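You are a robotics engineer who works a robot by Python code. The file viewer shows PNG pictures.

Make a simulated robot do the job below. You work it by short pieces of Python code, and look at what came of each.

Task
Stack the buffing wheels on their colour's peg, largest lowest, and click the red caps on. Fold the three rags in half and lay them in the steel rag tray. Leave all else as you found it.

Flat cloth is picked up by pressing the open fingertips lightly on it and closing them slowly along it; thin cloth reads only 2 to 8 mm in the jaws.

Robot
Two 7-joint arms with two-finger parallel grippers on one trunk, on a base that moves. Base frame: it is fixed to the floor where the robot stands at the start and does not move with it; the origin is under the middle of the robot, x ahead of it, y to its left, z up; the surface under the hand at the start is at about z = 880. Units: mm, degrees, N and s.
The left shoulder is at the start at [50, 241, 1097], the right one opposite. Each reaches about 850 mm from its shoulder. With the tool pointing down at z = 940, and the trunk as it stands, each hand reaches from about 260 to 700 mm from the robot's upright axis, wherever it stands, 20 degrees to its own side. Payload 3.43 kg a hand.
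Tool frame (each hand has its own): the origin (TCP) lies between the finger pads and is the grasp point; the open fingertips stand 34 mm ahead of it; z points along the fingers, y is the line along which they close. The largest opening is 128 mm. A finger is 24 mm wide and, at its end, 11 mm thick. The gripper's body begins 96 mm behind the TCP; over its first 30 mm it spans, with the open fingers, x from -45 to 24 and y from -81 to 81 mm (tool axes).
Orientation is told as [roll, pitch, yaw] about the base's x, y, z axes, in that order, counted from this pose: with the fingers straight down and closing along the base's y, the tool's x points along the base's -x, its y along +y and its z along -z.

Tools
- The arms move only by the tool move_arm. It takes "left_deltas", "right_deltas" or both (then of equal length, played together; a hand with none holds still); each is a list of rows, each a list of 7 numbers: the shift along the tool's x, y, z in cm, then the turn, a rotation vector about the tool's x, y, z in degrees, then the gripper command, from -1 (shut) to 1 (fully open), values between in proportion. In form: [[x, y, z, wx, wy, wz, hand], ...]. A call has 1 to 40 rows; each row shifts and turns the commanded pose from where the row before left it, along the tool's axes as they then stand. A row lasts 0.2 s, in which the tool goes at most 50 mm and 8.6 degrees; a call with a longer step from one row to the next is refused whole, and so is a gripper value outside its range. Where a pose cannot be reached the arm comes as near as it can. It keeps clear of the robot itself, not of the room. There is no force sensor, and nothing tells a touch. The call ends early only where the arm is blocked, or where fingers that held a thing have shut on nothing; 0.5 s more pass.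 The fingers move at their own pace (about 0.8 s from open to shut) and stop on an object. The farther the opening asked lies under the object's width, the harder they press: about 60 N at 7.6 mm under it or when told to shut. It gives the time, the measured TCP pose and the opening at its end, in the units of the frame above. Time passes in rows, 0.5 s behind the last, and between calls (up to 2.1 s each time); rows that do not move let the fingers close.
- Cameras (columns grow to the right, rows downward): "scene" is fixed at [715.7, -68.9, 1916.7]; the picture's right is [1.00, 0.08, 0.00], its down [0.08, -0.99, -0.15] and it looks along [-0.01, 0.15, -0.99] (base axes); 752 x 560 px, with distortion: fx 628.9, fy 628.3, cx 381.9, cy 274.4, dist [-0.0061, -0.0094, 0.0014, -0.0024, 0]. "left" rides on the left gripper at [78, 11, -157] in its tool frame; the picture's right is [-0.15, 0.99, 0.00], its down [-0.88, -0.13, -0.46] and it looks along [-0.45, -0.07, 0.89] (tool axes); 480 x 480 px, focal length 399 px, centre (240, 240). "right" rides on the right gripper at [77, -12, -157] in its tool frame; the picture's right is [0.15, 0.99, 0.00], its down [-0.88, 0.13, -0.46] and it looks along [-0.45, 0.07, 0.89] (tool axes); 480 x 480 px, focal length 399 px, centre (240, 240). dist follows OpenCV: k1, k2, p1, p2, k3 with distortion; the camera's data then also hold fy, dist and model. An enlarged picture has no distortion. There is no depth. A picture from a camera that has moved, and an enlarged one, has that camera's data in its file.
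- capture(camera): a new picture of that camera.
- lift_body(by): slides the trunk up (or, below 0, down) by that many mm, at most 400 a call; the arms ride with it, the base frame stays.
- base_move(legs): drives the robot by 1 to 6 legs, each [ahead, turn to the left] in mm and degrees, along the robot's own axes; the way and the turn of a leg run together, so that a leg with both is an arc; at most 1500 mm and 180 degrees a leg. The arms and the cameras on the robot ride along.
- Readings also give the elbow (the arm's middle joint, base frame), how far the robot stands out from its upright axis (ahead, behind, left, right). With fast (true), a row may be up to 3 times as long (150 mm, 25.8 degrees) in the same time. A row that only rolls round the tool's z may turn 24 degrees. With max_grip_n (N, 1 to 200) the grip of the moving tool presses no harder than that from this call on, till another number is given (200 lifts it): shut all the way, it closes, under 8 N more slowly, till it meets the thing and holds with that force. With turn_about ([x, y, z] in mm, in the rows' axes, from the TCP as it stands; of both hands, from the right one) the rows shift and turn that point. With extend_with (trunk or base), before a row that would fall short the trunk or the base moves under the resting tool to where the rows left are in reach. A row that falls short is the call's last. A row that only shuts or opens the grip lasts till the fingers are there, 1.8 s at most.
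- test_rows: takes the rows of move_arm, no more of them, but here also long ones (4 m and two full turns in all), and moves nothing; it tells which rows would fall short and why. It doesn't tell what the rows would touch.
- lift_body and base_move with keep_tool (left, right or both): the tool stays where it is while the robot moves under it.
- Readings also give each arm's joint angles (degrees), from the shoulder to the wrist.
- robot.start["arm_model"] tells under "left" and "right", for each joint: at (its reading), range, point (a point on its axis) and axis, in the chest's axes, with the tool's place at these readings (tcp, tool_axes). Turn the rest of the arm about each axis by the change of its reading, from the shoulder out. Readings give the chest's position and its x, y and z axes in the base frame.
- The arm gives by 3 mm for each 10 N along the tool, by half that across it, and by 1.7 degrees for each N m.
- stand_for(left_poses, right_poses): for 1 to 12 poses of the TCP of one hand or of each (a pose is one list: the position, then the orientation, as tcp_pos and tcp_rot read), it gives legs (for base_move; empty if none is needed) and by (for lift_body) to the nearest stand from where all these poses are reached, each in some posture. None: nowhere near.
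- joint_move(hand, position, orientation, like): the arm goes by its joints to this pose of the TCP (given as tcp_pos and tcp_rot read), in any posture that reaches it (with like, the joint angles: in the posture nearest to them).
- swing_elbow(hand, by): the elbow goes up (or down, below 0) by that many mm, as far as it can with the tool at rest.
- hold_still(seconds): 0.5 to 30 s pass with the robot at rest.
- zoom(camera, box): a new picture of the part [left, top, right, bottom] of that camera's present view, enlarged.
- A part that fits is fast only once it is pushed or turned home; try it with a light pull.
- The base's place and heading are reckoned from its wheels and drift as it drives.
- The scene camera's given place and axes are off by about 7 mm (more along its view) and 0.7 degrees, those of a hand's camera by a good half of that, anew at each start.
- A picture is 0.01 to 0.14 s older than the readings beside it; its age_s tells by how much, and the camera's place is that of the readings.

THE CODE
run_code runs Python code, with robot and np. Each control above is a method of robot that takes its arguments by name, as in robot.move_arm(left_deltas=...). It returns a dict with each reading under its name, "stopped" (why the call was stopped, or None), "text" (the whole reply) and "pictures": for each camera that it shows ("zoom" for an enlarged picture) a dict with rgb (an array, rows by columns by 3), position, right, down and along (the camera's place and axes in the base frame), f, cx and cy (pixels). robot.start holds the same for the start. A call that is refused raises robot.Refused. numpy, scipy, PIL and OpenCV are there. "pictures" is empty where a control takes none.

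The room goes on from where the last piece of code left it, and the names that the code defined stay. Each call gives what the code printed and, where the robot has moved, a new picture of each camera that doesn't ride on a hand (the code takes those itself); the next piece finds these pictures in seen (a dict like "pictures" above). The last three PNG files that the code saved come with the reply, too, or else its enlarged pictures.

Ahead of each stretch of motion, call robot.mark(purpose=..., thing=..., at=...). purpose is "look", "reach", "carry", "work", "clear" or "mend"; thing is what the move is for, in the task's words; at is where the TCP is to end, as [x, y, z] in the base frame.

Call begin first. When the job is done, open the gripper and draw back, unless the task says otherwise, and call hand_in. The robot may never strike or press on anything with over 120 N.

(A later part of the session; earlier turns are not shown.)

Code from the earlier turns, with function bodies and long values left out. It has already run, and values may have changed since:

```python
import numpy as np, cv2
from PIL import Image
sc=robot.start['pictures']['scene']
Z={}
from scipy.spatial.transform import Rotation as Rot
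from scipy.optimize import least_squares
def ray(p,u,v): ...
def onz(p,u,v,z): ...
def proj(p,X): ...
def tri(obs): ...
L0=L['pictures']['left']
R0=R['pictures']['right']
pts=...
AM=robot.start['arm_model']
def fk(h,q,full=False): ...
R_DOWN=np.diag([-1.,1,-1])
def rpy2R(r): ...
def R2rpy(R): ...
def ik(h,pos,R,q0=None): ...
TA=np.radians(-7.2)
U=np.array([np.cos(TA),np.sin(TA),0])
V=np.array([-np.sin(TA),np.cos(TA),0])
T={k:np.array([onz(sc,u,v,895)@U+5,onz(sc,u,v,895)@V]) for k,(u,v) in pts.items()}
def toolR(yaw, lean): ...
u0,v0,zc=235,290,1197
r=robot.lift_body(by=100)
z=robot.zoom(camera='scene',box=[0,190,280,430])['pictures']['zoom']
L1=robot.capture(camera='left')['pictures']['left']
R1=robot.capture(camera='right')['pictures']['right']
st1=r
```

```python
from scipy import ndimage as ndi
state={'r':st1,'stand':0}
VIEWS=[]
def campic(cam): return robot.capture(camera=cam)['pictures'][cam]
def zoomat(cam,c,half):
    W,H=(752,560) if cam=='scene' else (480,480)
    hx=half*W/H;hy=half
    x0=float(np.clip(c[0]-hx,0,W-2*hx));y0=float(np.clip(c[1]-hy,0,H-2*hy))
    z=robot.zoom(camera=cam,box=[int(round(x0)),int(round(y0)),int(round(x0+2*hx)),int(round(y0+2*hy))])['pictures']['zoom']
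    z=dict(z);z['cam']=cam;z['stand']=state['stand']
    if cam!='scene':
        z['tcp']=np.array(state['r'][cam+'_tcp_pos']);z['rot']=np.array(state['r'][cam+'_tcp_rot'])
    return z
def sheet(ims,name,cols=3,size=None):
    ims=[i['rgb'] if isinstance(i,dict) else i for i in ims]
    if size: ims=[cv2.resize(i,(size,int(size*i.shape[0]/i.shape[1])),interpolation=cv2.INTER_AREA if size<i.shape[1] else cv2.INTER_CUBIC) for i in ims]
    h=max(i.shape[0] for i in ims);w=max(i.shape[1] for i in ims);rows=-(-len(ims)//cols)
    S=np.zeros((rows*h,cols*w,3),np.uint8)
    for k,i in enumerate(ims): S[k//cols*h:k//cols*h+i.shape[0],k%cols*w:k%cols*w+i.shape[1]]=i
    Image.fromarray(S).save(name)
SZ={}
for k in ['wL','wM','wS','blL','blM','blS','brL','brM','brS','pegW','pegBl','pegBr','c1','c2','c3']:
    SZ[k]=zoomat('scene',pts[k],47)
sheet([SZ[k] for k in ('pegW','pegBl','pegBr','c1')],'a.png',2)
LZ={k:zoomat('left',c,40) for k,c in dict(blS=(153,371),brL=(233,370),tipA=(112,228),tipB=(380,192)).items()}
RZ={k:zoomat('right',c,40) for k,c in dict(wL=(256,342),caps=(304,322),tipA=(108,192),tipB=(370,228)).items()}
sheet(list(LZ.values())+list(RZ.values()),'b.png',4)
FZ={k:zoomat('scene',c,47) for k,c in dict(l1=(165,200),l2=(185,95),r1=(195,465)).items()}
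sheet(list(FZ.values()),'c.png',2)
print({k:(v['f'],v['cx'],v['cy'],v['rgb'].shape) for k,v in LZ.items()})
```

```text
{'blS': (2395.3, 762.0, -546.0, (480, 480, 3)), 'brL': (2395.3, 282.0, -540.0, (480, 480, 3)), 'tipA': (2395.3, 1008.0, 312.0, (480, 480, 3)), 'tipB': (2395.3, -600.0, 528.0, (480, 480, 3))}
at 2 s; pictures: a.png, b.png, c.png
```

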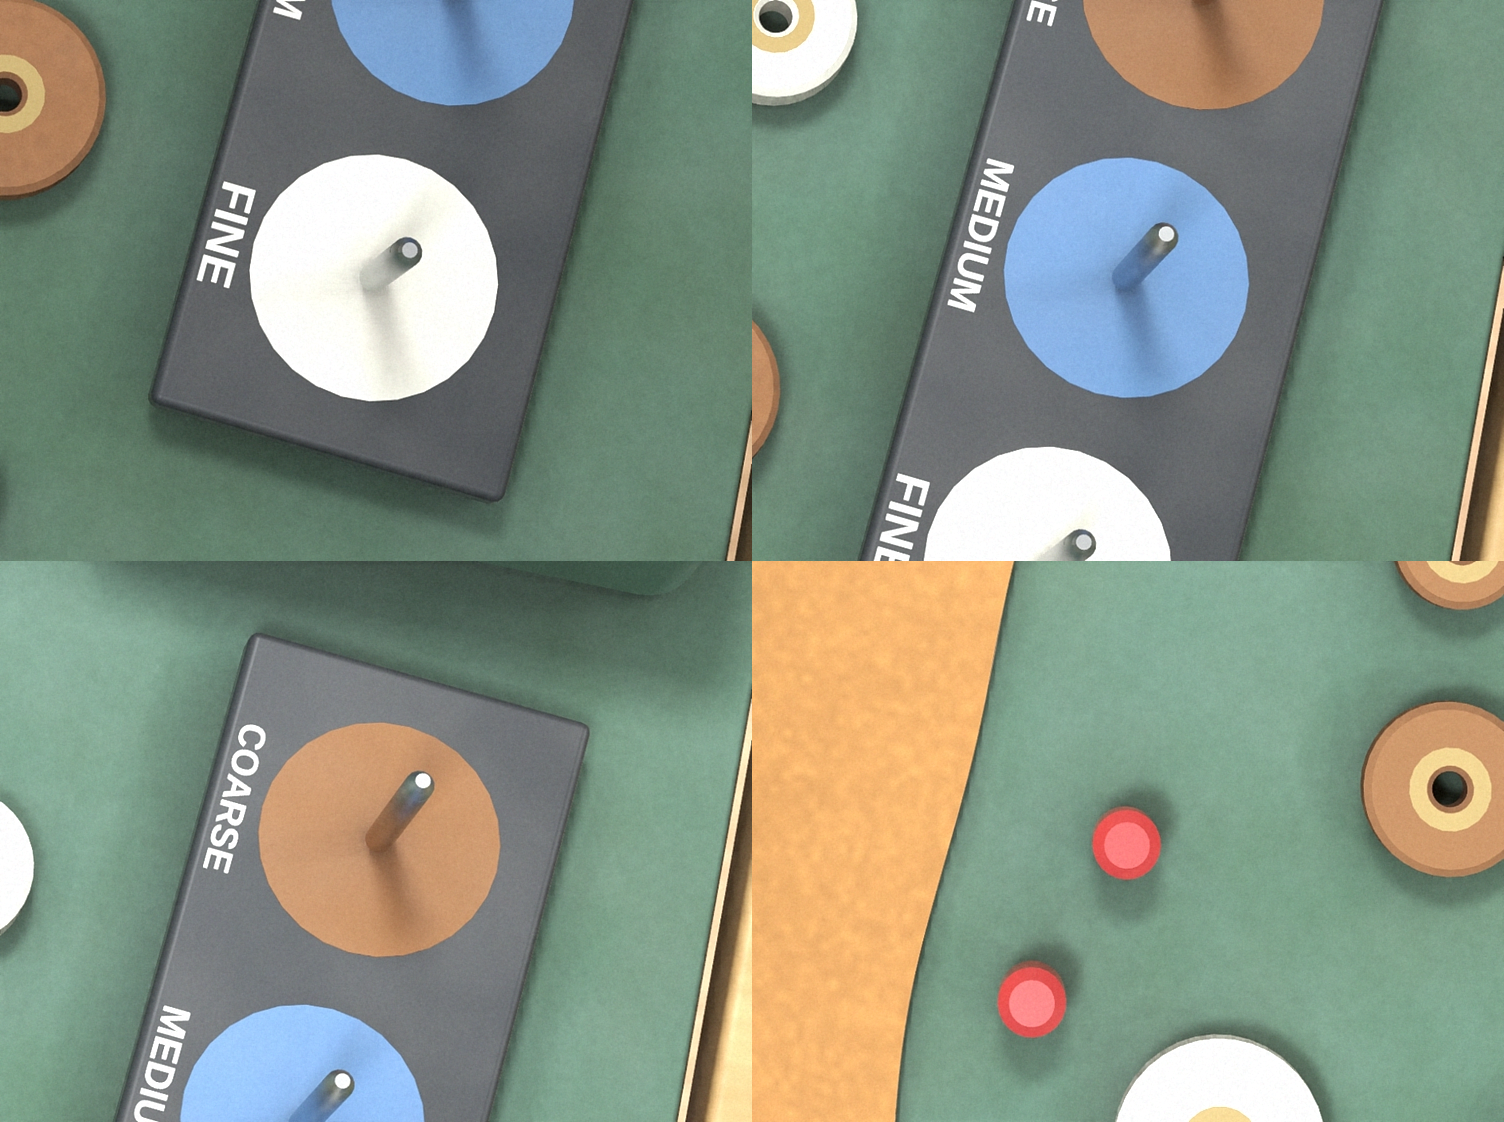

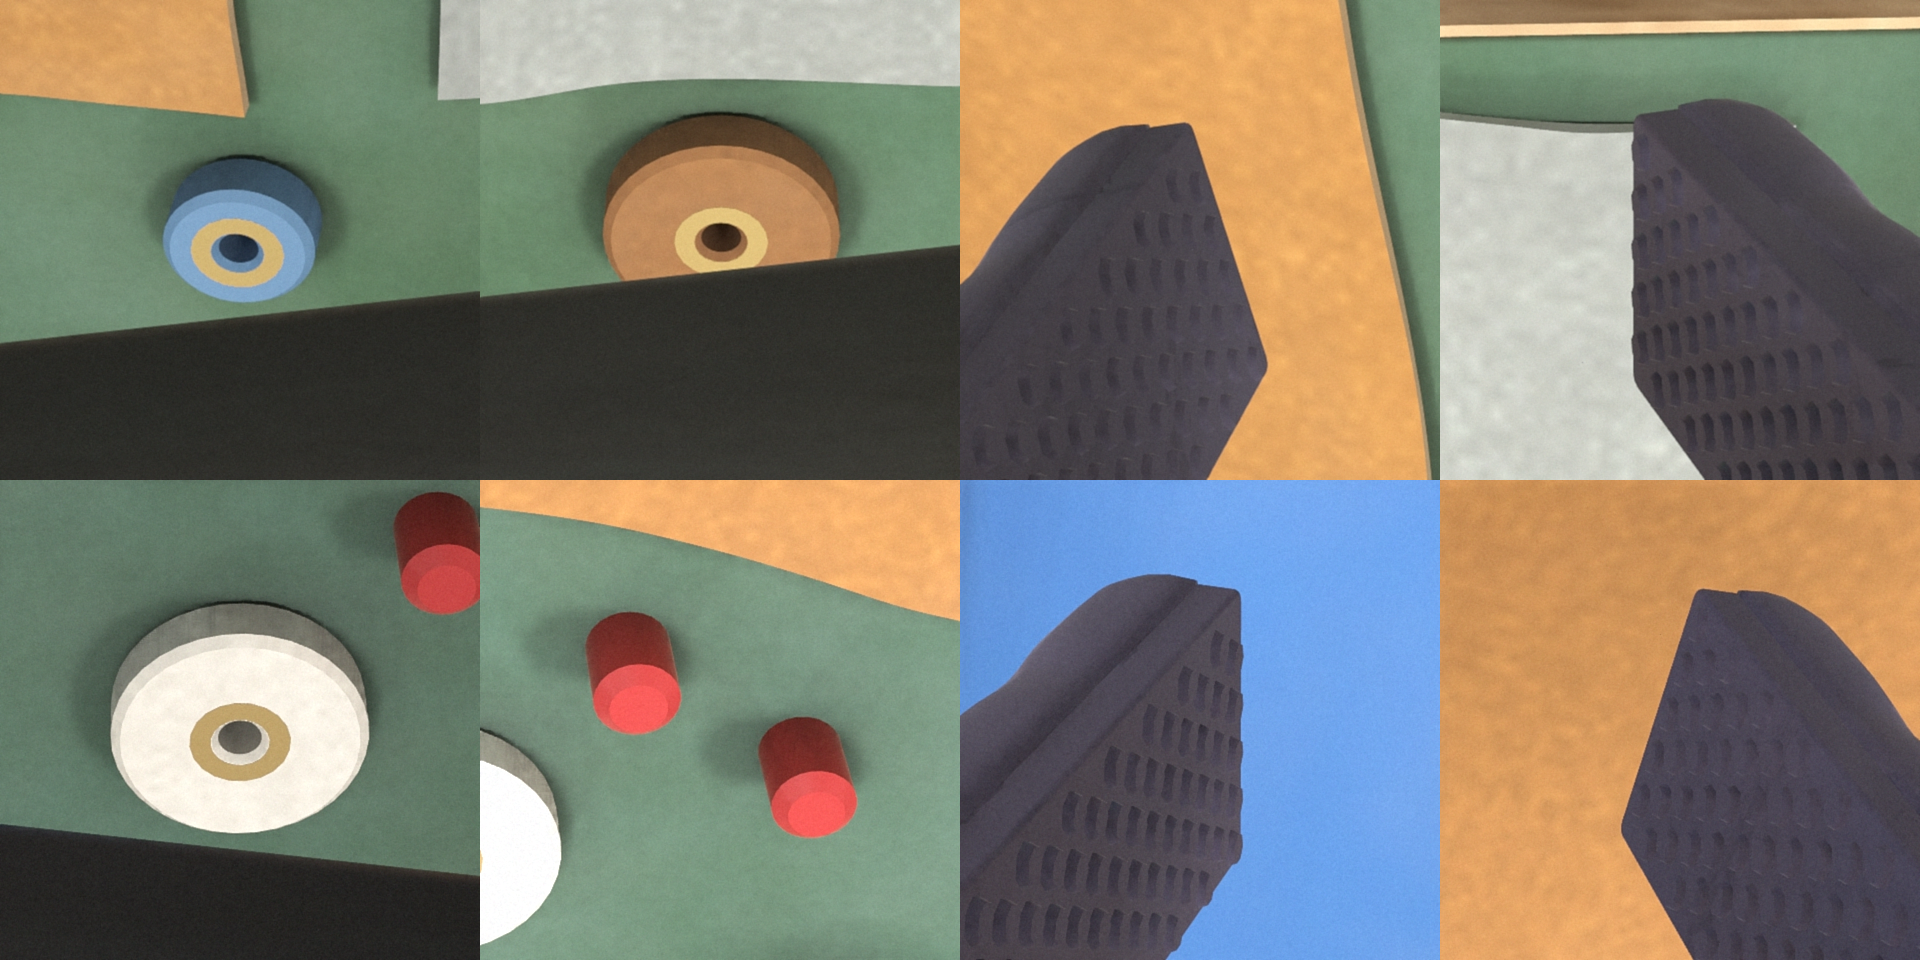

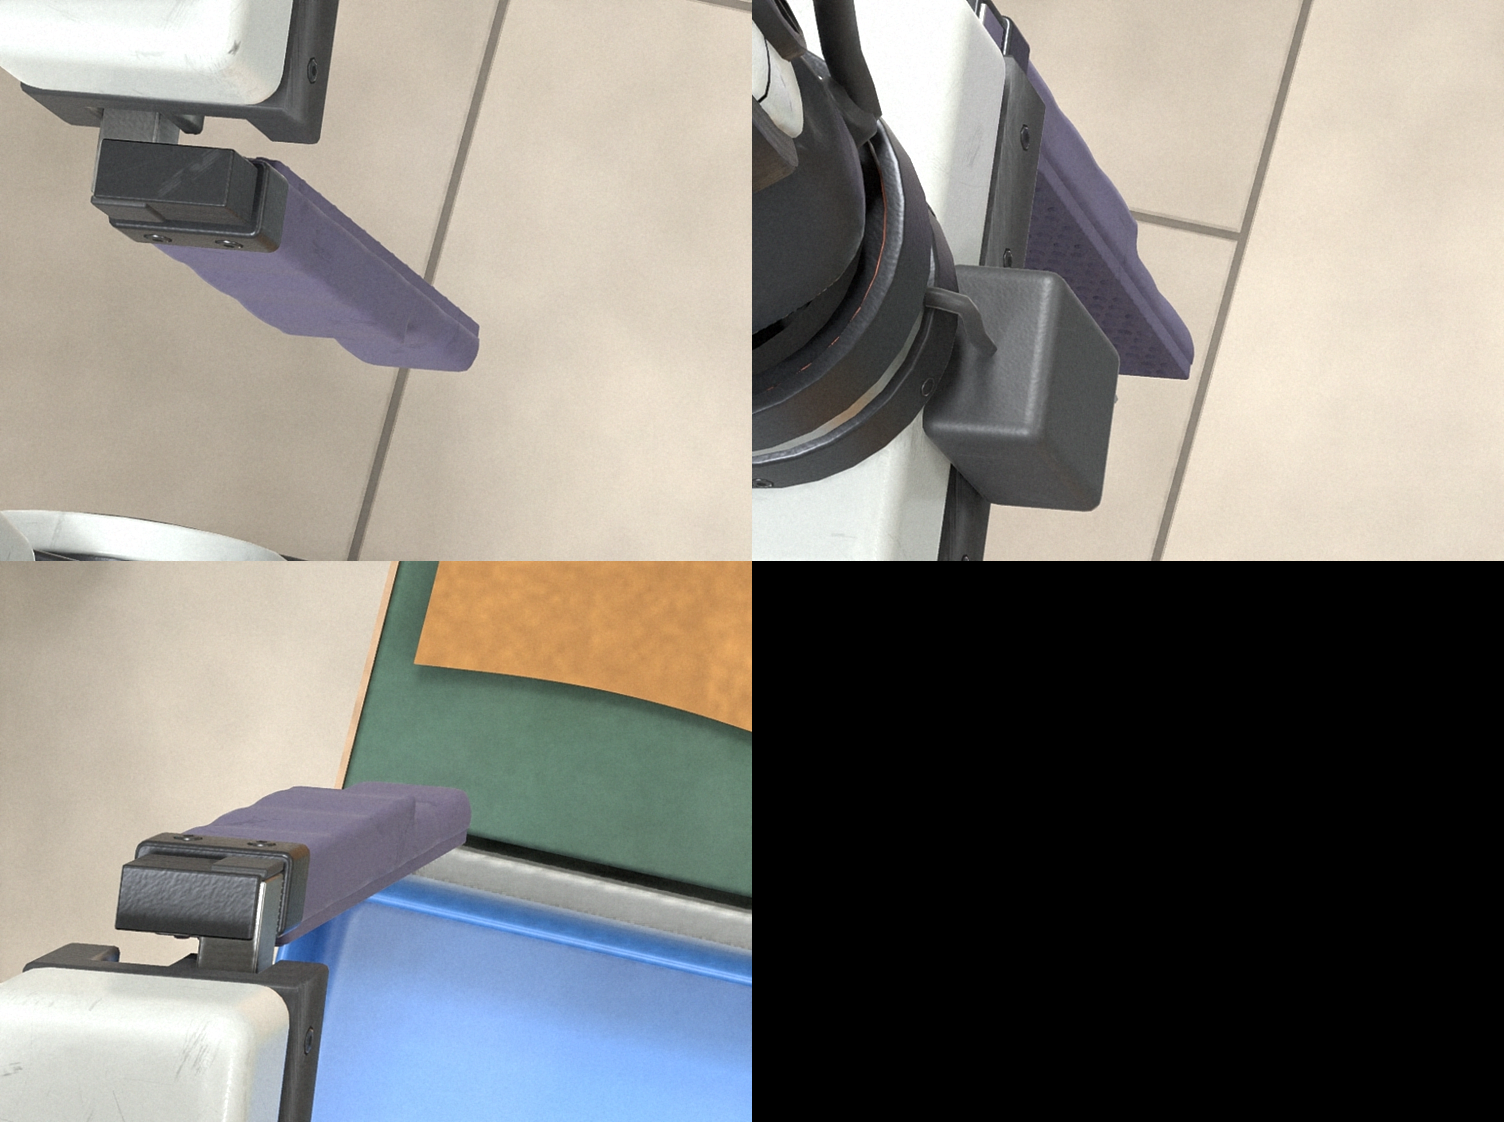

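```python
def projN(p,X):
    d=np.asarray(X,float)-p['position'];w=d@p['along']
    return np.stack([p['cx']+p['f']*(d@p['right'])/w,p['cy']+p['f']*(d@p['down'])/w],-1)
def samp(img,uv):
    return np.stack([ndi.map_coordinates(img[...,c],[uv[...,1]-.5,uv[...,0]-.5],order=1,mode='nearest') for c in range(3)],-1)
def fitcircle(p,X0,r,search=3.,rtol=0.12,n=72,draw=None):
    img=cv2.GaussianBlur(p['rgb'].astype(np.float32),(0,0),1.0);X0=np.array(X0,float)
    a=np.linspace(0,2*np.pi,n,endpoint=False);e=np.stack([np.cos(a),np.sin(a),0*a],-1)
    best=(-1,None,None);st=max(0.25,search/14)
    g=np.arange(-search,search+.01,st);C=X0+np.stack([*np.meshgrid(g,g),np.zeros((len(g),len(g)))],-1).reshape(-1,3)
    w=max(0.4,st)
    for rr in r*np.linspace(1-rtol,1+rtol,7):
        D=samp(img,projN(p,C[:,None]+e[::2]*(rr+w)))-samp(img,projN(p,C[:,None]+e[::2]*(rr-w)))
        s=np.sqrt(np.linalg.norm(D,axis=-1)).mean(1);i=s.argmax()
        if s[i]>best[0]:best=(s[i],C[i],rr)
    _,c,rr=best
    for tol in (min(1.2,r*.3),0.6):
        t=np.linspace(-tol,tol,41);P=c+e[:,None]*(rr+t)[None,:,None];uv=projN(p,P)
        G=np.linalg.norm(np.gradient(ndi.gaussian_filter1d(samp(img,uv),1.5,axis=1),axis=1),axis=-1)
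        i=G.argmax(1);m=G.max(1);H,W=img.shape[:2];q=uv[np.arange(n),i]
        ok=(i>0)&(i<40)&(m>0.3*np.median(m))&(q[:,0]>2)&(q[:,0]<W-2)&(q[:,1]>2)&(q[:,1]<H-2)
        E=P[np.arange(n),i][ok]
        s=least_squares(lambda x:np.hypot(E[:,0]-x[0],E[:,1]-x[1])-x[2],[c[0],c[1],rr],loss='cauchy',f_scale=0.08)
        c=np.array([s.x[0],s.x[1],X0[2]]);rr=s.x[2]
    good=(np.abs(s.fun)<0.15).sum()/n
    if draw is not None:
        im=p['rgb'].copy()
        for q in projN(p,c+e*rr): cv2.circle(im,(int(q[0]),int(q[1])),1,(255,0,255),-1)
        cc=projN(p,c);h=int(max(np.abs(projN(p,c+e*rr)-cc).max()*1.8,30))
        im=cv2.getRectSubPix(im,(2*h,2*h),(float(cc[0]),float(cc[1])));draw.append(cv2.resize(im,(240,240)))
    return c,rr,good
OBS=[]  # (view, name, uv, r/dist or None)
def addcirc(p,name,X0,r,search=3.,draw=None,ming=0.5,rtol=0.12):
    c,rr,g=fitcircle(p,X0,r,search,draw=draw,rtol=rtol)
    print(name,p['cam'],c,round(rr,2),round(g,2))
    if g>=ming: OBS.append(dict(p=p,name=name,uv=projN(p,c),ang=rr/np.linalg.norm(c-p['position'])))
    return c
dr=[]
for k in ['wL','wM','wS','blL','blM','blS','brL','brM','brS']:
    addcirc(SZ[k],k,onz(sc,*pts[k],895),11,2.5,dr)
for k in ['pegW','pegBl','pegBr']:
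    addcirc(SZ[k],k,onz(sc,*pts[k],895),33,3,dr,rtol=.05)
addcirc(SZ['pegW'],'tipW',onz(SZ['pegW'],410,250,970),1.9,.6,dr)
addcirc(SZ['pegBl'],'tipBl',onz(SZ['pegBl'],1166-752,233,970),1.9,.6,dr)
addcirc(SZ['pegBr'],'tipBr',onz(SZ['pegBr'],423,780-561,970),1.9,.6,dr)
addcirc(SZ['c1'],'c1',onz(SZ['c1'],1127-752,845-561,905),6.1,1,dr)
addcirc(SZ['c1'],'c2',onz(SZ['c1'],1031-752,1003-561,905),6.1,1,dr)
Z['cap3']=dict(Z['cap3'],cam='scene',stand=0)
addcirc(Z['cap3'],'c3',onz(Z['cap3'],349,298,905),6.1,1,dr)
addcirc(LZ['blS'],'blS',onz(LZ['blS'],237,252,895),11,1.5,dr)
addcirc(LZ['brL'],'brL',onz(LZ['brL'],241,242,895),11,1.5,dr)
addcirc(RZ['wL'],'wL',onz(RZ['wL'],240,262,895),11,1.5,dr)
addcirc(RZ['caps'],'c2',onz(RZ['caps'],158,229,905),6.1,1,dr)
addcirc(RZ['caps'],'c1',onz(RZ['caps'],334,333,905),6.1,1,dr)
sheet(dr,'a.png',6)
```

```text
wL scene [ 774.  -212.1  895. ] 10.91 1.0
wM scene [790.2 222.5 895. ] 10.86 0.99
wS scene [928.9 -31.5 895. ] 10.88 1.0
blL scene [ 874.6 -220.8  895. ] 10.98 1.0
blM scene [ 902.1 -104.5  895. ] 10.99 0.97
blS scene [759.  -0. 895.] 10.98 1.0
brL scene [770.5 114.7 895. ] 10.99 1.0
brM scene [ 828.8 -114.1  895. ] 10.99 1.0
brS scene [827.7 -48.3 895. ] 10.99 1.0
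pegW scene [875.2  71.7 895. ] 34.09 0.94
pegBl scene [892.4 155.4 895. ] 34.01 0.97
pegBr scene [909.8 239.  895. ] 34.0 0.94
tipW scene [872.3  69.1 970. ] 1.98 1.0
tipBl scene [889.2 151.1 970. ] 1.97 1.0
tipBr scene [906.2 233.  970. ] 1.98 1.0
c1 scene [ 743.2 -135.   905. ] 6.0 1.0
c2 scene [ 721.4 -177.6  905. ] 6.01 1.0
c3 scene [552.6 368.5 905. ] 6.0 1.0
blS left [772.2   7.8 895. ] 11.11 1.0
brL left [783.4 123.8 895. ] 11.09 0.81
wL right [ 780.4 -201.   895. ] 10.96 1.0
c2 right [ 725.8 -167.7  905. ] 6.16 0.53
c1 right [ 747.2 -125.3  905. ] 6.02 0.64
at 2 s; pictures: a.png
```

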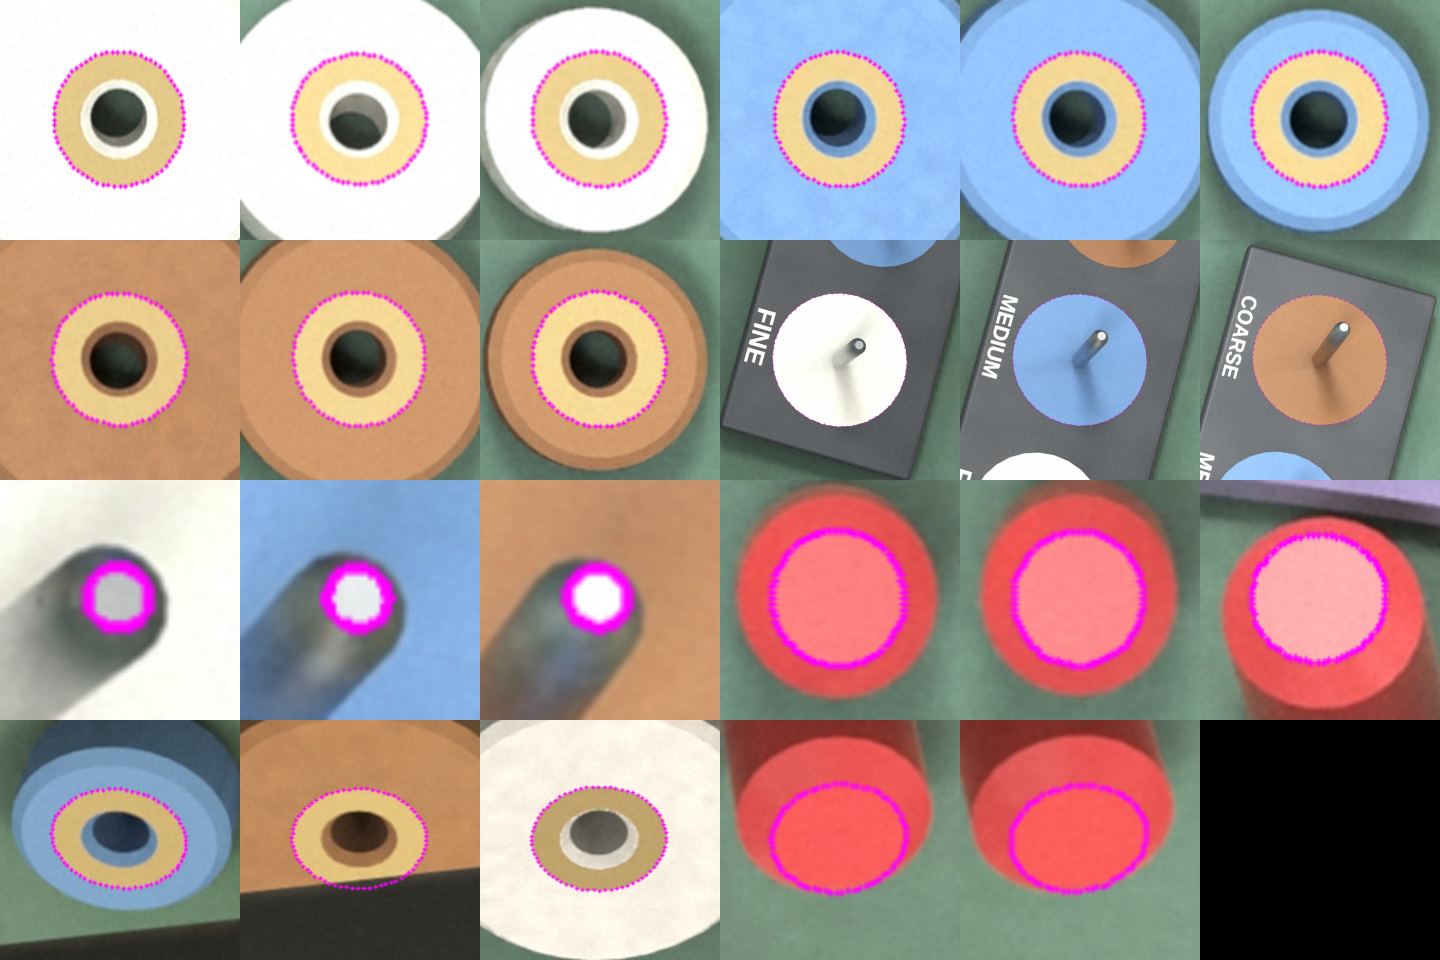

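```python
TIPOBS=[(LZ['tipA'],(1,-1),(231,122)),(LZ['tipA'],(-1,-1),(309,368)),(LZ['tipB'],(1,1),(193,116)),(LZ['tipB'],(-1,1),(193,381)),
        (RZ['tipA'],(1,-1),(281,109)),(RZ['tipA'],(-1,-1),(282,378)),(RZ['tipB'],(1,1),(257,108)),(RZ['tipB'],(-1,1),(180,347))]
for p,(sx,sy),uv in TIPOBS:
    X=p['tcp']+rpy2R(p['rot'])@np.array([12*sx,64*sy,34]);print(p['cam'],projN(p,X),uv)
robot.mark(purpose='reach',thing='buffing wheels',at=[730,-70,1138])
r=robot.base_move(legs=[[0,62.5],[189,0],[208,-70]]);print(r['text']);state['r']=r;state['stand']=1
L2=campic('left');R2=campic('right')
sheet([L2,R2],'a.png',2,800)
```

```text
left [239.3  82.6] (231, 122)
left [316.6 328.6] (309, 368)
left [140.8  86. ] (193, 116)
left [142.7 353.2] (193, 381)
right [281.9  94.2] (281, 109)
right [280.5 359.8] (282, 378)
right [213.4  89.4] (257, 108)
right [137.1 334. ] (180, 347)
clock: 12.8
left_tcp_pos: [612.9, 521.1, 1164.1]
left_tcp_rot: [-0.2, 0.0, 9.8]
left_grip_width: 128.0
left_joint angles: [127.4, 38.1, -103.6, 94.6, 119.8, -97.8, 55.0]
left_elbow: [392.0, 720.0, 1349.0]
right_tcp_pos: [755.1, 92.1, 1139.3]
right_tcp_rot: [0.0, 0.1, 9.9]
right_grip_width: 128.0
right_joint angles: [123.3, 40.4, -109.1, 80.3, -66.0, 97.7, -142.8]
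right_elbow: [540.0, -112.1, 1328.0]
trunk travel left (down, up): [-368.0, 33.0]
robot x, y, heading: [210.9, 265.9, 10.0]
stands out: [560.0, 280.0, 480.0, 500.0]
chest position: [210.6, 265.0, 1196.8]
chest axes: [[0.9855, 0.1695, 0.0], [-0.1695, 0.9855, 0.0], [0.0, 0.0, 1.0]]
stopped in leg 3: the robot was blocked (the scanner: something stands in the base's way); the commanded pose is now the measured one
at 13 s; pictures: scene, a.png
```

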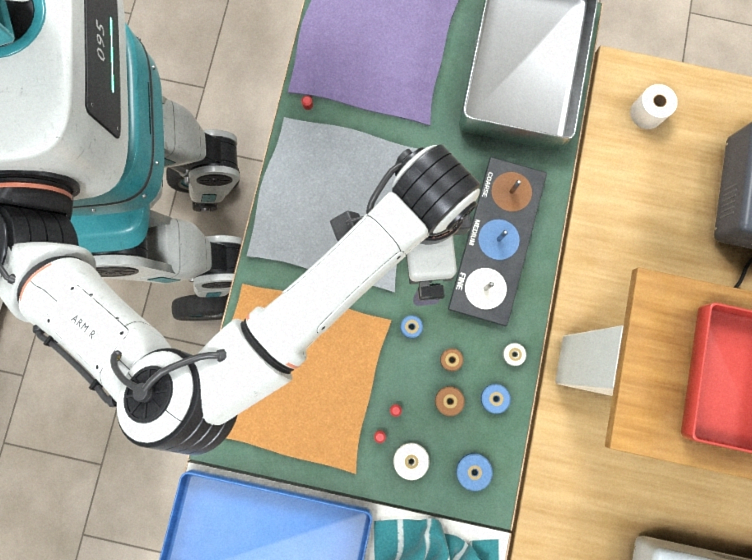

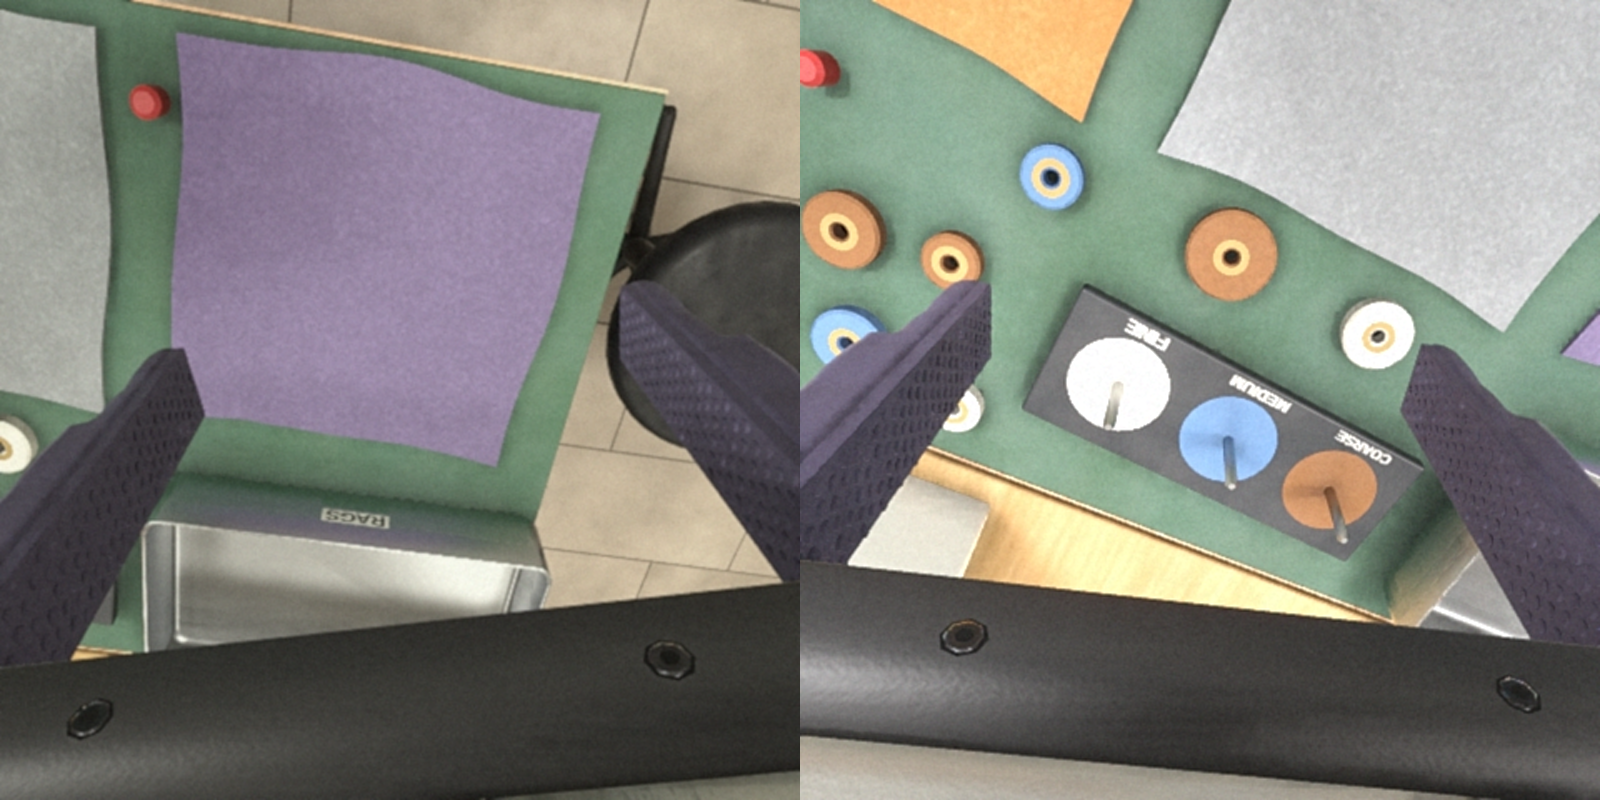

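```python
dr=[]
def obs_px(cam,pic,name,uv,z,r,search=2.,ming=0.5,rtol=0.08):
    X=onz(pic,uv[0],uv[1],z);d=np.linalg.norm(X-pic['position'])
    p=zoomat(cam,uv,max(40,r*1.35*pic['f']/d));addcirc(p,name,X,r,search,dr,ming,rtol);return p
for k,uv in dict(blS=(1051,177),brL=(1232,257),wM=(1378,337),brS=(950,262),brM=(839,231)).items():
    obs_px('right',R2,k,((uv[0]-800)*.6,uv[1]*.6),895,11)
PZ={}
for k,uv in dict(pegW=(1118,384),pegBl=(1228,438),pegBr=(1330,489)).items():
    PZ[k]=obs_px('right',R2,k,((uv[0]-800)*.6,uv[1]*.6),895,34,3,rtol=.04)
for k,uv in dict(tipW=(1110,428),tipBl=(1232,485),tipBr=(1345,540)).items():
    PZ[k]=obs_px('right',R2,k,((uv[0]-800)*.6,uv[1]*.6),955,2,1.5)
obs_px('left',L2,'c3',(145*.6,102*.6),905,6,2)
sheet(dr,'a.png',6);sheet([PZ[k] for k in ('tipW','tipBl','tipBr')],'b.png')
```

```text
blS right [764.4   4.5 895. ] 11.02 1.0
brL right [775.6 119.7 895. ] 11.02 1.0
wM right [794.9 227.9 895. ] 10.99 1.0
brS right [833.5 -43.7 895. ] 11.02 0.96
brM right [ 834.8 -109.7  895. ] 11.02 1.0
pegW right [881.3  76.7 895. ] 34.26 0.92
pegBl right [898.4 160.8 895. ] 34.22 0.93
pegBr right [915.4 244.9 895. ] 34.17 0.89
tipW right [879.5  76.6 955. ] 2.02 0.92
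tipBl right [896.3 159.9 955. ] 2.02 1.0
tipBr right [913.2 243.2 955. ] 2.02 1.0
c3 left [560.1 372.6 905. ] 6.04 1.0
at 13 s; pictures: a.png, b.png
```

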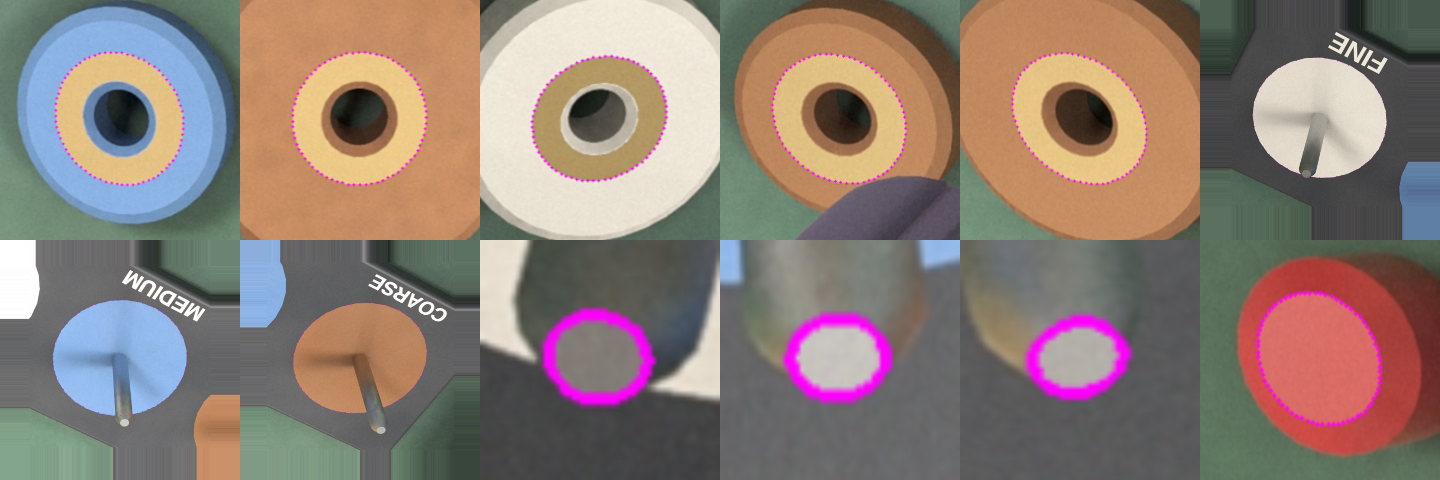

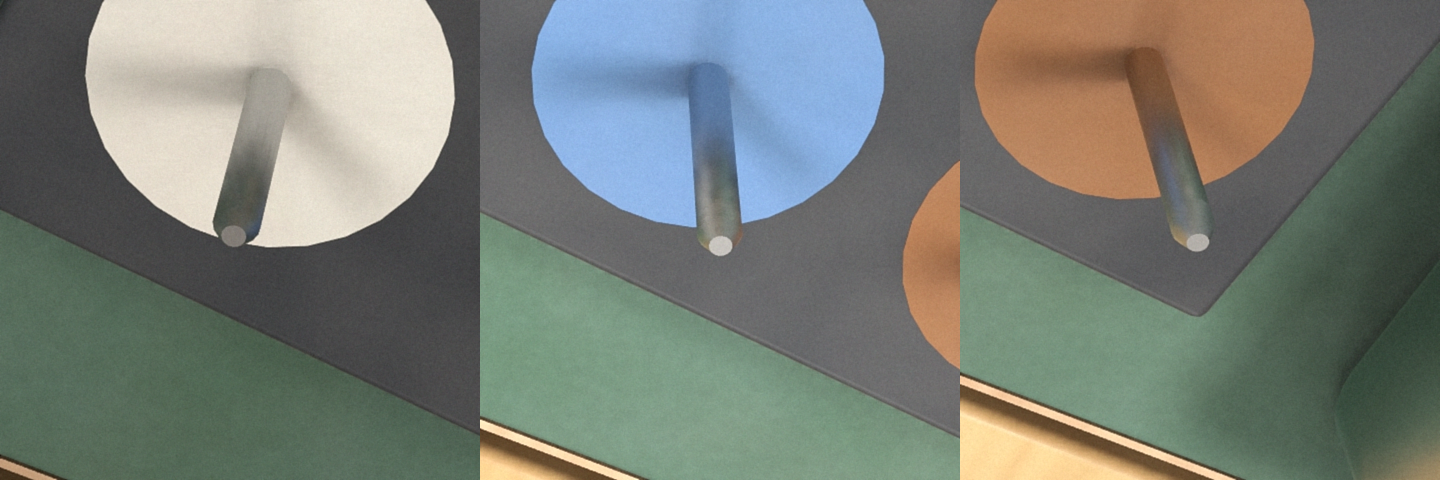

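```python
def grp(n):
    if n.startswith('tip'):return 'tip'
    if n.startswith('peg'):return 'disc'
    if n[0]=='c':return 'cap'
    return 'wheel'
def xyname(n): return 'peg'+n[3:] if n.startswith('tip') else n
def Rc(p):
    M=np.stack([p['right'],p['down'],p['along']],1);u,_,vt=np.linalg.svd(M);return u@vt
def vkey(p): return (p['cam'],)+tuple(np.round(p['position'],0))
CAL={};F={};G=dict(wheel=[895,11],disc=[893,34],tip=[953,2],cap=[905,6]);PIV=np.array([800,100,0.])
# told camera pose in the tool frame
def camtool(cam):
    ps=[];Rs=[];seen_=set()
    for o in OBS:
        p=o['p']
        if p['cam']==cam and vkey(p) not in seen_:
            seen_.add(vkey(p));Rt=rpy2R(p['rot']);ps.append(Rt.T@(p['position']-p['tcp']));Rs.append(Rt.T@Rc(p))
    return np.mean(ps,0),Rot.from_matrix(np.array(Rs)).mean().as_matrix()
def BA(verbose=True):
    names=sorted({xyname(o['name']) for o in OBS});views=sorted({vkey(o['p']) for o in OBS if o['p']['cam']!='scene'})
    stands=sorted({o['p']['stand'] for o in OBS}-{state['stand']})
    idx={};x0=[];pri=[]
    def add(k,v,s):
        idx[k]=slice(len(x0),len(x0)+len(v));x0.extend(v);pri.extend(s)
    d=np.radians
    add('scene',[0]*6,[6,6,9]+[d(.6)]*3)
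    for c in('left','right'):add(c,[0]*6,[3]*3+[d(.35)]*3)
    for s in stands:add(('st',s),[0]*3,[15,15,d(1.5)])
    for v in views:add(v,[0]*6,[.4]*3+[d(.06)]*3)
    for n in names:
        o=[o for o in OBS if xyname(o['name'])==n][-1];add(n,list(onz(o['p'],*o['uv'],G[grp(o['name'])][0])[:2]),[1e3]*2)
    for g in G:add(g,list(G[g]),[30,.3])
    add('finger',[12,64,34],[.7,.5,.5])
    x0=np.array(x0,float);pri=np.array(pri);CT={c:camtool(c) for c in('left','right')}
    def pose(x,p,pos=None,R=None):
        c=x[idx[p['cam']]]
        if pos is None:
            pos=p['position'];R=Rc(p)
            if p['cam']!='scene':c=c+x[idx[vkey(p)]]
            pos=pos+R@c[:3];R=R@Rot.from_rotvec(c[3:]).as_matrix()
            if p['stand']!=state['stand']:
                s=x[idx[('st',p['stand'])]];Q=Rot.from_rotvec([0,0,s[2]]).as_matrix();pos=Q@(pos-PIV)+PIV+[s[0],s[1],0];R=Q@R
            return pos,R
        return pos+R@c[:3],R@Rot.from_rotvec(c[3:]).as_matrix()
    def res(x):
        out=[]
        for o in OBS:
            p=o['p'];pos,R=pose(x,p);z,r=x[idx[grp(o['name'])]];X=np.r_[x[idx[xyname(o['name'])]],z];q=R.T@(X-pos)
            sig=1.5e-4 if p['cam']=='scene' else 4e-4
            out+=[(q[0]/q[2]-(o['uv'][0]-p['cx'])/p['f'])/sig,(q[1]/q[2]-(o['uv'][1]-p['cy'])/p['f'])/sig,(o['ang']*np.linalg.norm(q)-r)/(0.1 if p['cam']=='scene' else 0.06)]
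        w,g,dd=x[idx['finger']]
        for p,(sx,sy),uv in TIPOBS:
            pos,R=pose(x,p,*CT[p['cam']]);q=R.T@(np.array([w*sx,g*sy,dd])-pos)
            out+=[(q[0]/q[2]-(uv[0]-p['cx'])/p['f'])/1.5e-3,(q[1]/q[2]-(uv[1]-p['cy'])/p['f'])/1.5e-3]
        return np.r_[out,(x-x0)/pri]
    s=least_squares(res,x0,x_scale=np.minimum(pri,5),loss='soft_l1',f_scale=2.5);x=s.x;sd=np.sqrt(np.diag(np.linalg.inv(s.jac.T@s.jac)))
    for k in ('scene','left','right'):CAL[k]=x[idx[k]]
    for st in stands:CAL[('st',st)]=x[idx[('st',st)]]
    for n in names:F[n]=x[idx[n]]
    CAL['G']={g:x[idx[g]] for g in G};CAL['CT']=CT
    if verbose:
        with np.printoptions(precision=2):
            for k in ('scene','left','right'):print(k,x[idx[k]][:3],np.degrees(x[idx[k]][3:]),'sd',sd[idx[k]][:3],np.degrees(sd[idx[k]][3:]))
            for st in stands:print('stand',st,x[idx[('st',st)]]*[1,1,57.3])
            for k in list(G)+['finger']+names:print(k,x[idx[k]],'sd',sd[idx[k]])
            print('rms',np.sqrt(np.mean(s.fun[:3*len(OBS)]**2)),'max',np.abs(s.fun[:3*len(OBS)]).max(),'tips',s.fun[3*len(OBS):3*len(OBS)+16])
def fix(p,cam=None):
    cam=cam or p['cam'];c=CAL[cam];R=Rc(p);pos=p['position']+R@c[:3];R=R@Rot.from_rotvec(c[3:]).as_matrix()
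    st=0 if cam=='scene' else p.get('stand',state['stand'])
    if st!=state['stand']:
        s=CAL[('st',st)];Q=Rot.from_rotvec([0,0,s[2]]).as_matrix();pos=Q@(pos-PIV)+PIV+[s[0],s[1],0];R=Q@R
    return dict(p,position=pos,right=R[:,0],down=R[:,1],along=R[:,2])
BA()
```

```text
scene [ 2.36 -4.26  5.22] [ 0.13  0.22 -0.17] sd [2.3  2.23 2.32] [0.11 0.13 0.21]
left [-1.4  -2.82  4.96] [ 0.13 -0.1   0.11] sd [0.85 0.65 1.61] [0.16 0.21 0.11]
right [-1.95 -2.24  2.91] [-0.2  -0.02  0.15] sd [0.47 0.6  1.62] [0.15 0.12 0.1 ]
stand 0 [ 0.28 -4.41 -0.08]
wheel [894.09  10.94] sd [1.77 0.03]
disc [896.22  33.88] sd [1.86 0.09]
tip [952.07   2.02] sd [1.75 0.03]
cap [901.44   6.05] sd [1.79 0.04]
finger [11.77 64.85 33.75] sd [0.15 0.5  0.51]
blL [ 880.36 -216.71] sd [1.33 1.22]
blM [ 907.79 -100.73] sd [1.25 1.  ]
blS [764.92   3.32] sd [1.   0.69]
brL [776.37 117.76] sd [0.98 0.6 ]
brM [ 834.6  -110.36] sd [1.16 0.96]
brS [833.52 -44.74] sd [1.11 0.82]
c1 [ 749.39 -131.42] sd [1.13 0.94]
c2 [ 727.59 -173.97] sd [1.17 1.02]
c3 [558.49 371.69] sd [0.97 0.87]
pegBl [897.62 158.01] sd [1.11 0.67]
pegBr [914.88 241.33] sd [1.17 0.73]
pegW [880.47  74.67] sd [1.09 0.68]
wL [ 780.11 -208.02] sd [1.24 1.12]
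wM [795.95 225.4 ] sd [1.01 0.65]
wS [934.44 -27.96] sd [1.25 0.91]
rms 0.31755447988602187 max 2.1735965552533396 tips [ 0.03  0.08  0.21 -0.1  -0.17 -0.41 -0.11  0.35  0.29  0.55 -0.09 -0.94 -0.04 -0.33 -0.19  0.64]
at 13 s; pictures: none, as the robot has not moved
```

```python
zw=CAL['G']['wheel'][0]
for k in ['wL','wM','wS','blL','blM','blS','brL','brM','brS']:
    c,rr,g=fitcircle(fix(SZ[k]),np.r_[F[k],zw-1.5],{'L':28.5,'M':23.5,'S':18.5}[k[-1]],0.5,rtol=.06);print(k,c,round(rr,2),g)
def overlay(p,circs,scale=2):
    im=cv2.resize(p['rgb'],None,fx=scale,fy=scale,interpolation=cv2.INTER_CUBIC);q=fix(p)
    a=np.linspace(0,2*np.pi,60);e=np.stack([np.cos(a),np.sin(a),0*a],-1)
    for X,r,col in circs:
        for uv in projN(q,np.array(X)+e*r)*scale:cv2.circle(im,(int(uv[0]),int(uv[1])),1,col,-1)
    return im
a=overlay(RZ['wL'],[(np.r_[F['wL'],zw-1.5],29,(255,0,255)),(np.r_[F['wL'],zw-14+1.5],29,(255,0,0))])
zc=CAL['G']['cap'][0]
b=overlay(RZ['caps'],[(np.r_[F[k],z],9,(0,255,255)) for k in('c1','c2') for z in (zc-3,880)])
sheet([a,b],'a.png',2)
def chest():
    r=state['r'];return np.array(r['chest position']),np.array(r['chest axes']).T
def ikw(h,pos,R,q0=None):
    c,A=chest();return ik(h,A.T@(np.array(pos)-c),A.T@R,state['r'][h+'_joint angles'] if q0 is None else q0)
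sh=chest()[0]+chest()[1]@np.array([50,-241,0])
for k in F:
    d=F[k]-sh[:2];az=np.degrees(np.arctan2(d[1],d[0]))
    for dy in (0,15):
        R_=toolR(az+dy,20);q,e=ikw('right',np.r_[F[k],930 if k.startswith('peg') else 886]-34*R_[:,2],R_);print(k,round(np.hypot(*d)),'yaw',round(az+dy),q,round(e,1))
```

```text
wL [ 780.1 -207.9  892.6] 28.0 0.9861111111111112
wM [795.9 225.2 892.6] 23.07 0.9861111111111112
wS [934.3 -28.  892.6] 18.05 0.9861111111111112
blL [ 880.3 -216.6  892.6] 27.99 1.0
blM [ 907.7 -100.7  892.6] 22.98 1.0
blS [764.9   3.3 892.6] 18.02 0.9861111111111112
brL [776.3 117.7 892.6] 27.96 0.9861111111111112
brM [ 834.5 -110.3  892.6] 22.98 1.0
brS [833.5 -44.8 892.6] 17.99 1.0
blL 632 yaw -24 [ 101.6   61.2 -122.    62.3  -86.4   56.7 -144.3] 0.0
blL 632 yaw -9 [ 100.1   63.4 -119.4   60.8  -80.9   55.2 -165.2] 0.0
blM 622 yaw -13 [ 100.3   52.1 -120.2   66.2  -87.5   56.4 -141.9] 0.0
blM 622 yaw 2 [  98.9   54.5 -117.5   64.8  -82.3   54.8 -162.8] 0.0
blS 465 yaw -4 [ 105.5   65.4 -119.7  111.3 -108.4   63.6 -115. ] 0.0
blS 465 yaw 11 [ 106.4   68.7 -120.5  110.4 -104.2   58.8 -135.3] 0.0
brL 483 yaw 10 [ 101.9   49.4 -115.8  107.2 -106.1   61.5 -116.9] 0.0
brL 483 yaw 25 [ 102.4   52.5 -116.6  106.2 -101.3   56.5 -137.2] 0.0
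brM 554 yaw -15 [ 105.9   65.6 -122.1   88.6  -99.1   59.4 -128.2] 0.0
brM 554 yaw 0 [ 105.9   68.3 -121.6   87.5  -93.9   56.  -148.7] 0.0
brS 539 yaw -9 [ 104.8   60.7 -120.7   92.7 -100.3   59.4 -125.6] 0.0
brS 539 yaw 6 [ 104.8   63.5 -120.5   91.7  -95.2   55.6 -146.1] 0.0
c1 479 yaw -20 [ 109.7   81.5 -122.3  108.1 -109.3   66.6 -118.2] 0.0
c1 479 yaw -5 [ 110.3   85.  -122.2  107.2 -105.3   62.6 -138.4] 0.0
c2 476 yaw -26 [ 110.8   88.5 -121.8  108.9 -110.9   69.  -118.7] 0.0
c2 476 yaw -11 [ 111.1   92.  -121.   107.9 -107.    65.2 -138.7] 0.0
c3 423 yaw 52 [  94.6   14.6 -105.4  120.9 -112.8   67.4 -110.4] 0.0
c3 423 yaw 67 [  95.4   18.1 -106.3  120.  -108.6   61.  -130.2] 0.0
pegBl 609 yaw 12 [ 102.3   31.  -114.3   72.   -87.1   60.7 -140.1] 0.0
pegBl 609 yaw 27 [ 100.8   33.6 -111.9   70.7  -82.8   59.3 -160.4] 0.0
pegBr 648 yaw 18 [  99.1   17.3 -112.5   56.9  -82.    61.1 -149. ] 0.0
pegBr 648 yaw 33 [  96.7   19.7 -107.7   55.3  -79.6   61.4 -169. ] 0.0
pegW 581 yaw 4 [ 105.1   43.  -116.4   81.3  -90.9   61.5 -134.6] 0.0
pegW 581 yaw 19 [ 103.9   45.7 -114.6   80.2  -86.3   59.2 -154.9] 0.0
wL 538 yaw -27 [ 109.8   80.6 -123.    93.  -103.9   63.7 -126.4] 0.0
wL 538 yaw -12 [ 110.1   83.5 -122.5   91.9  -99.3   60.3 -146.6] 0.0
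wM 530 yaw 21 [  99.6   32.5 -113.5   95.  -100.6   58.9 -124. ] 0.0
wM 530 yaw 36 [  99.2   35.3 -113.2   94.   -95.4   54.9 -144.6] 0.0
wS 637 yaw -6 [  97.7   42.5 -118.    60.4  -84.9   56.4 -145.5] 0.0
wS 637 yaw 9 [  96.1   44.9 -114.8   58.8  -80.1   55.4 -166.4] 0.0
at 13 s; pictures: a.png
```

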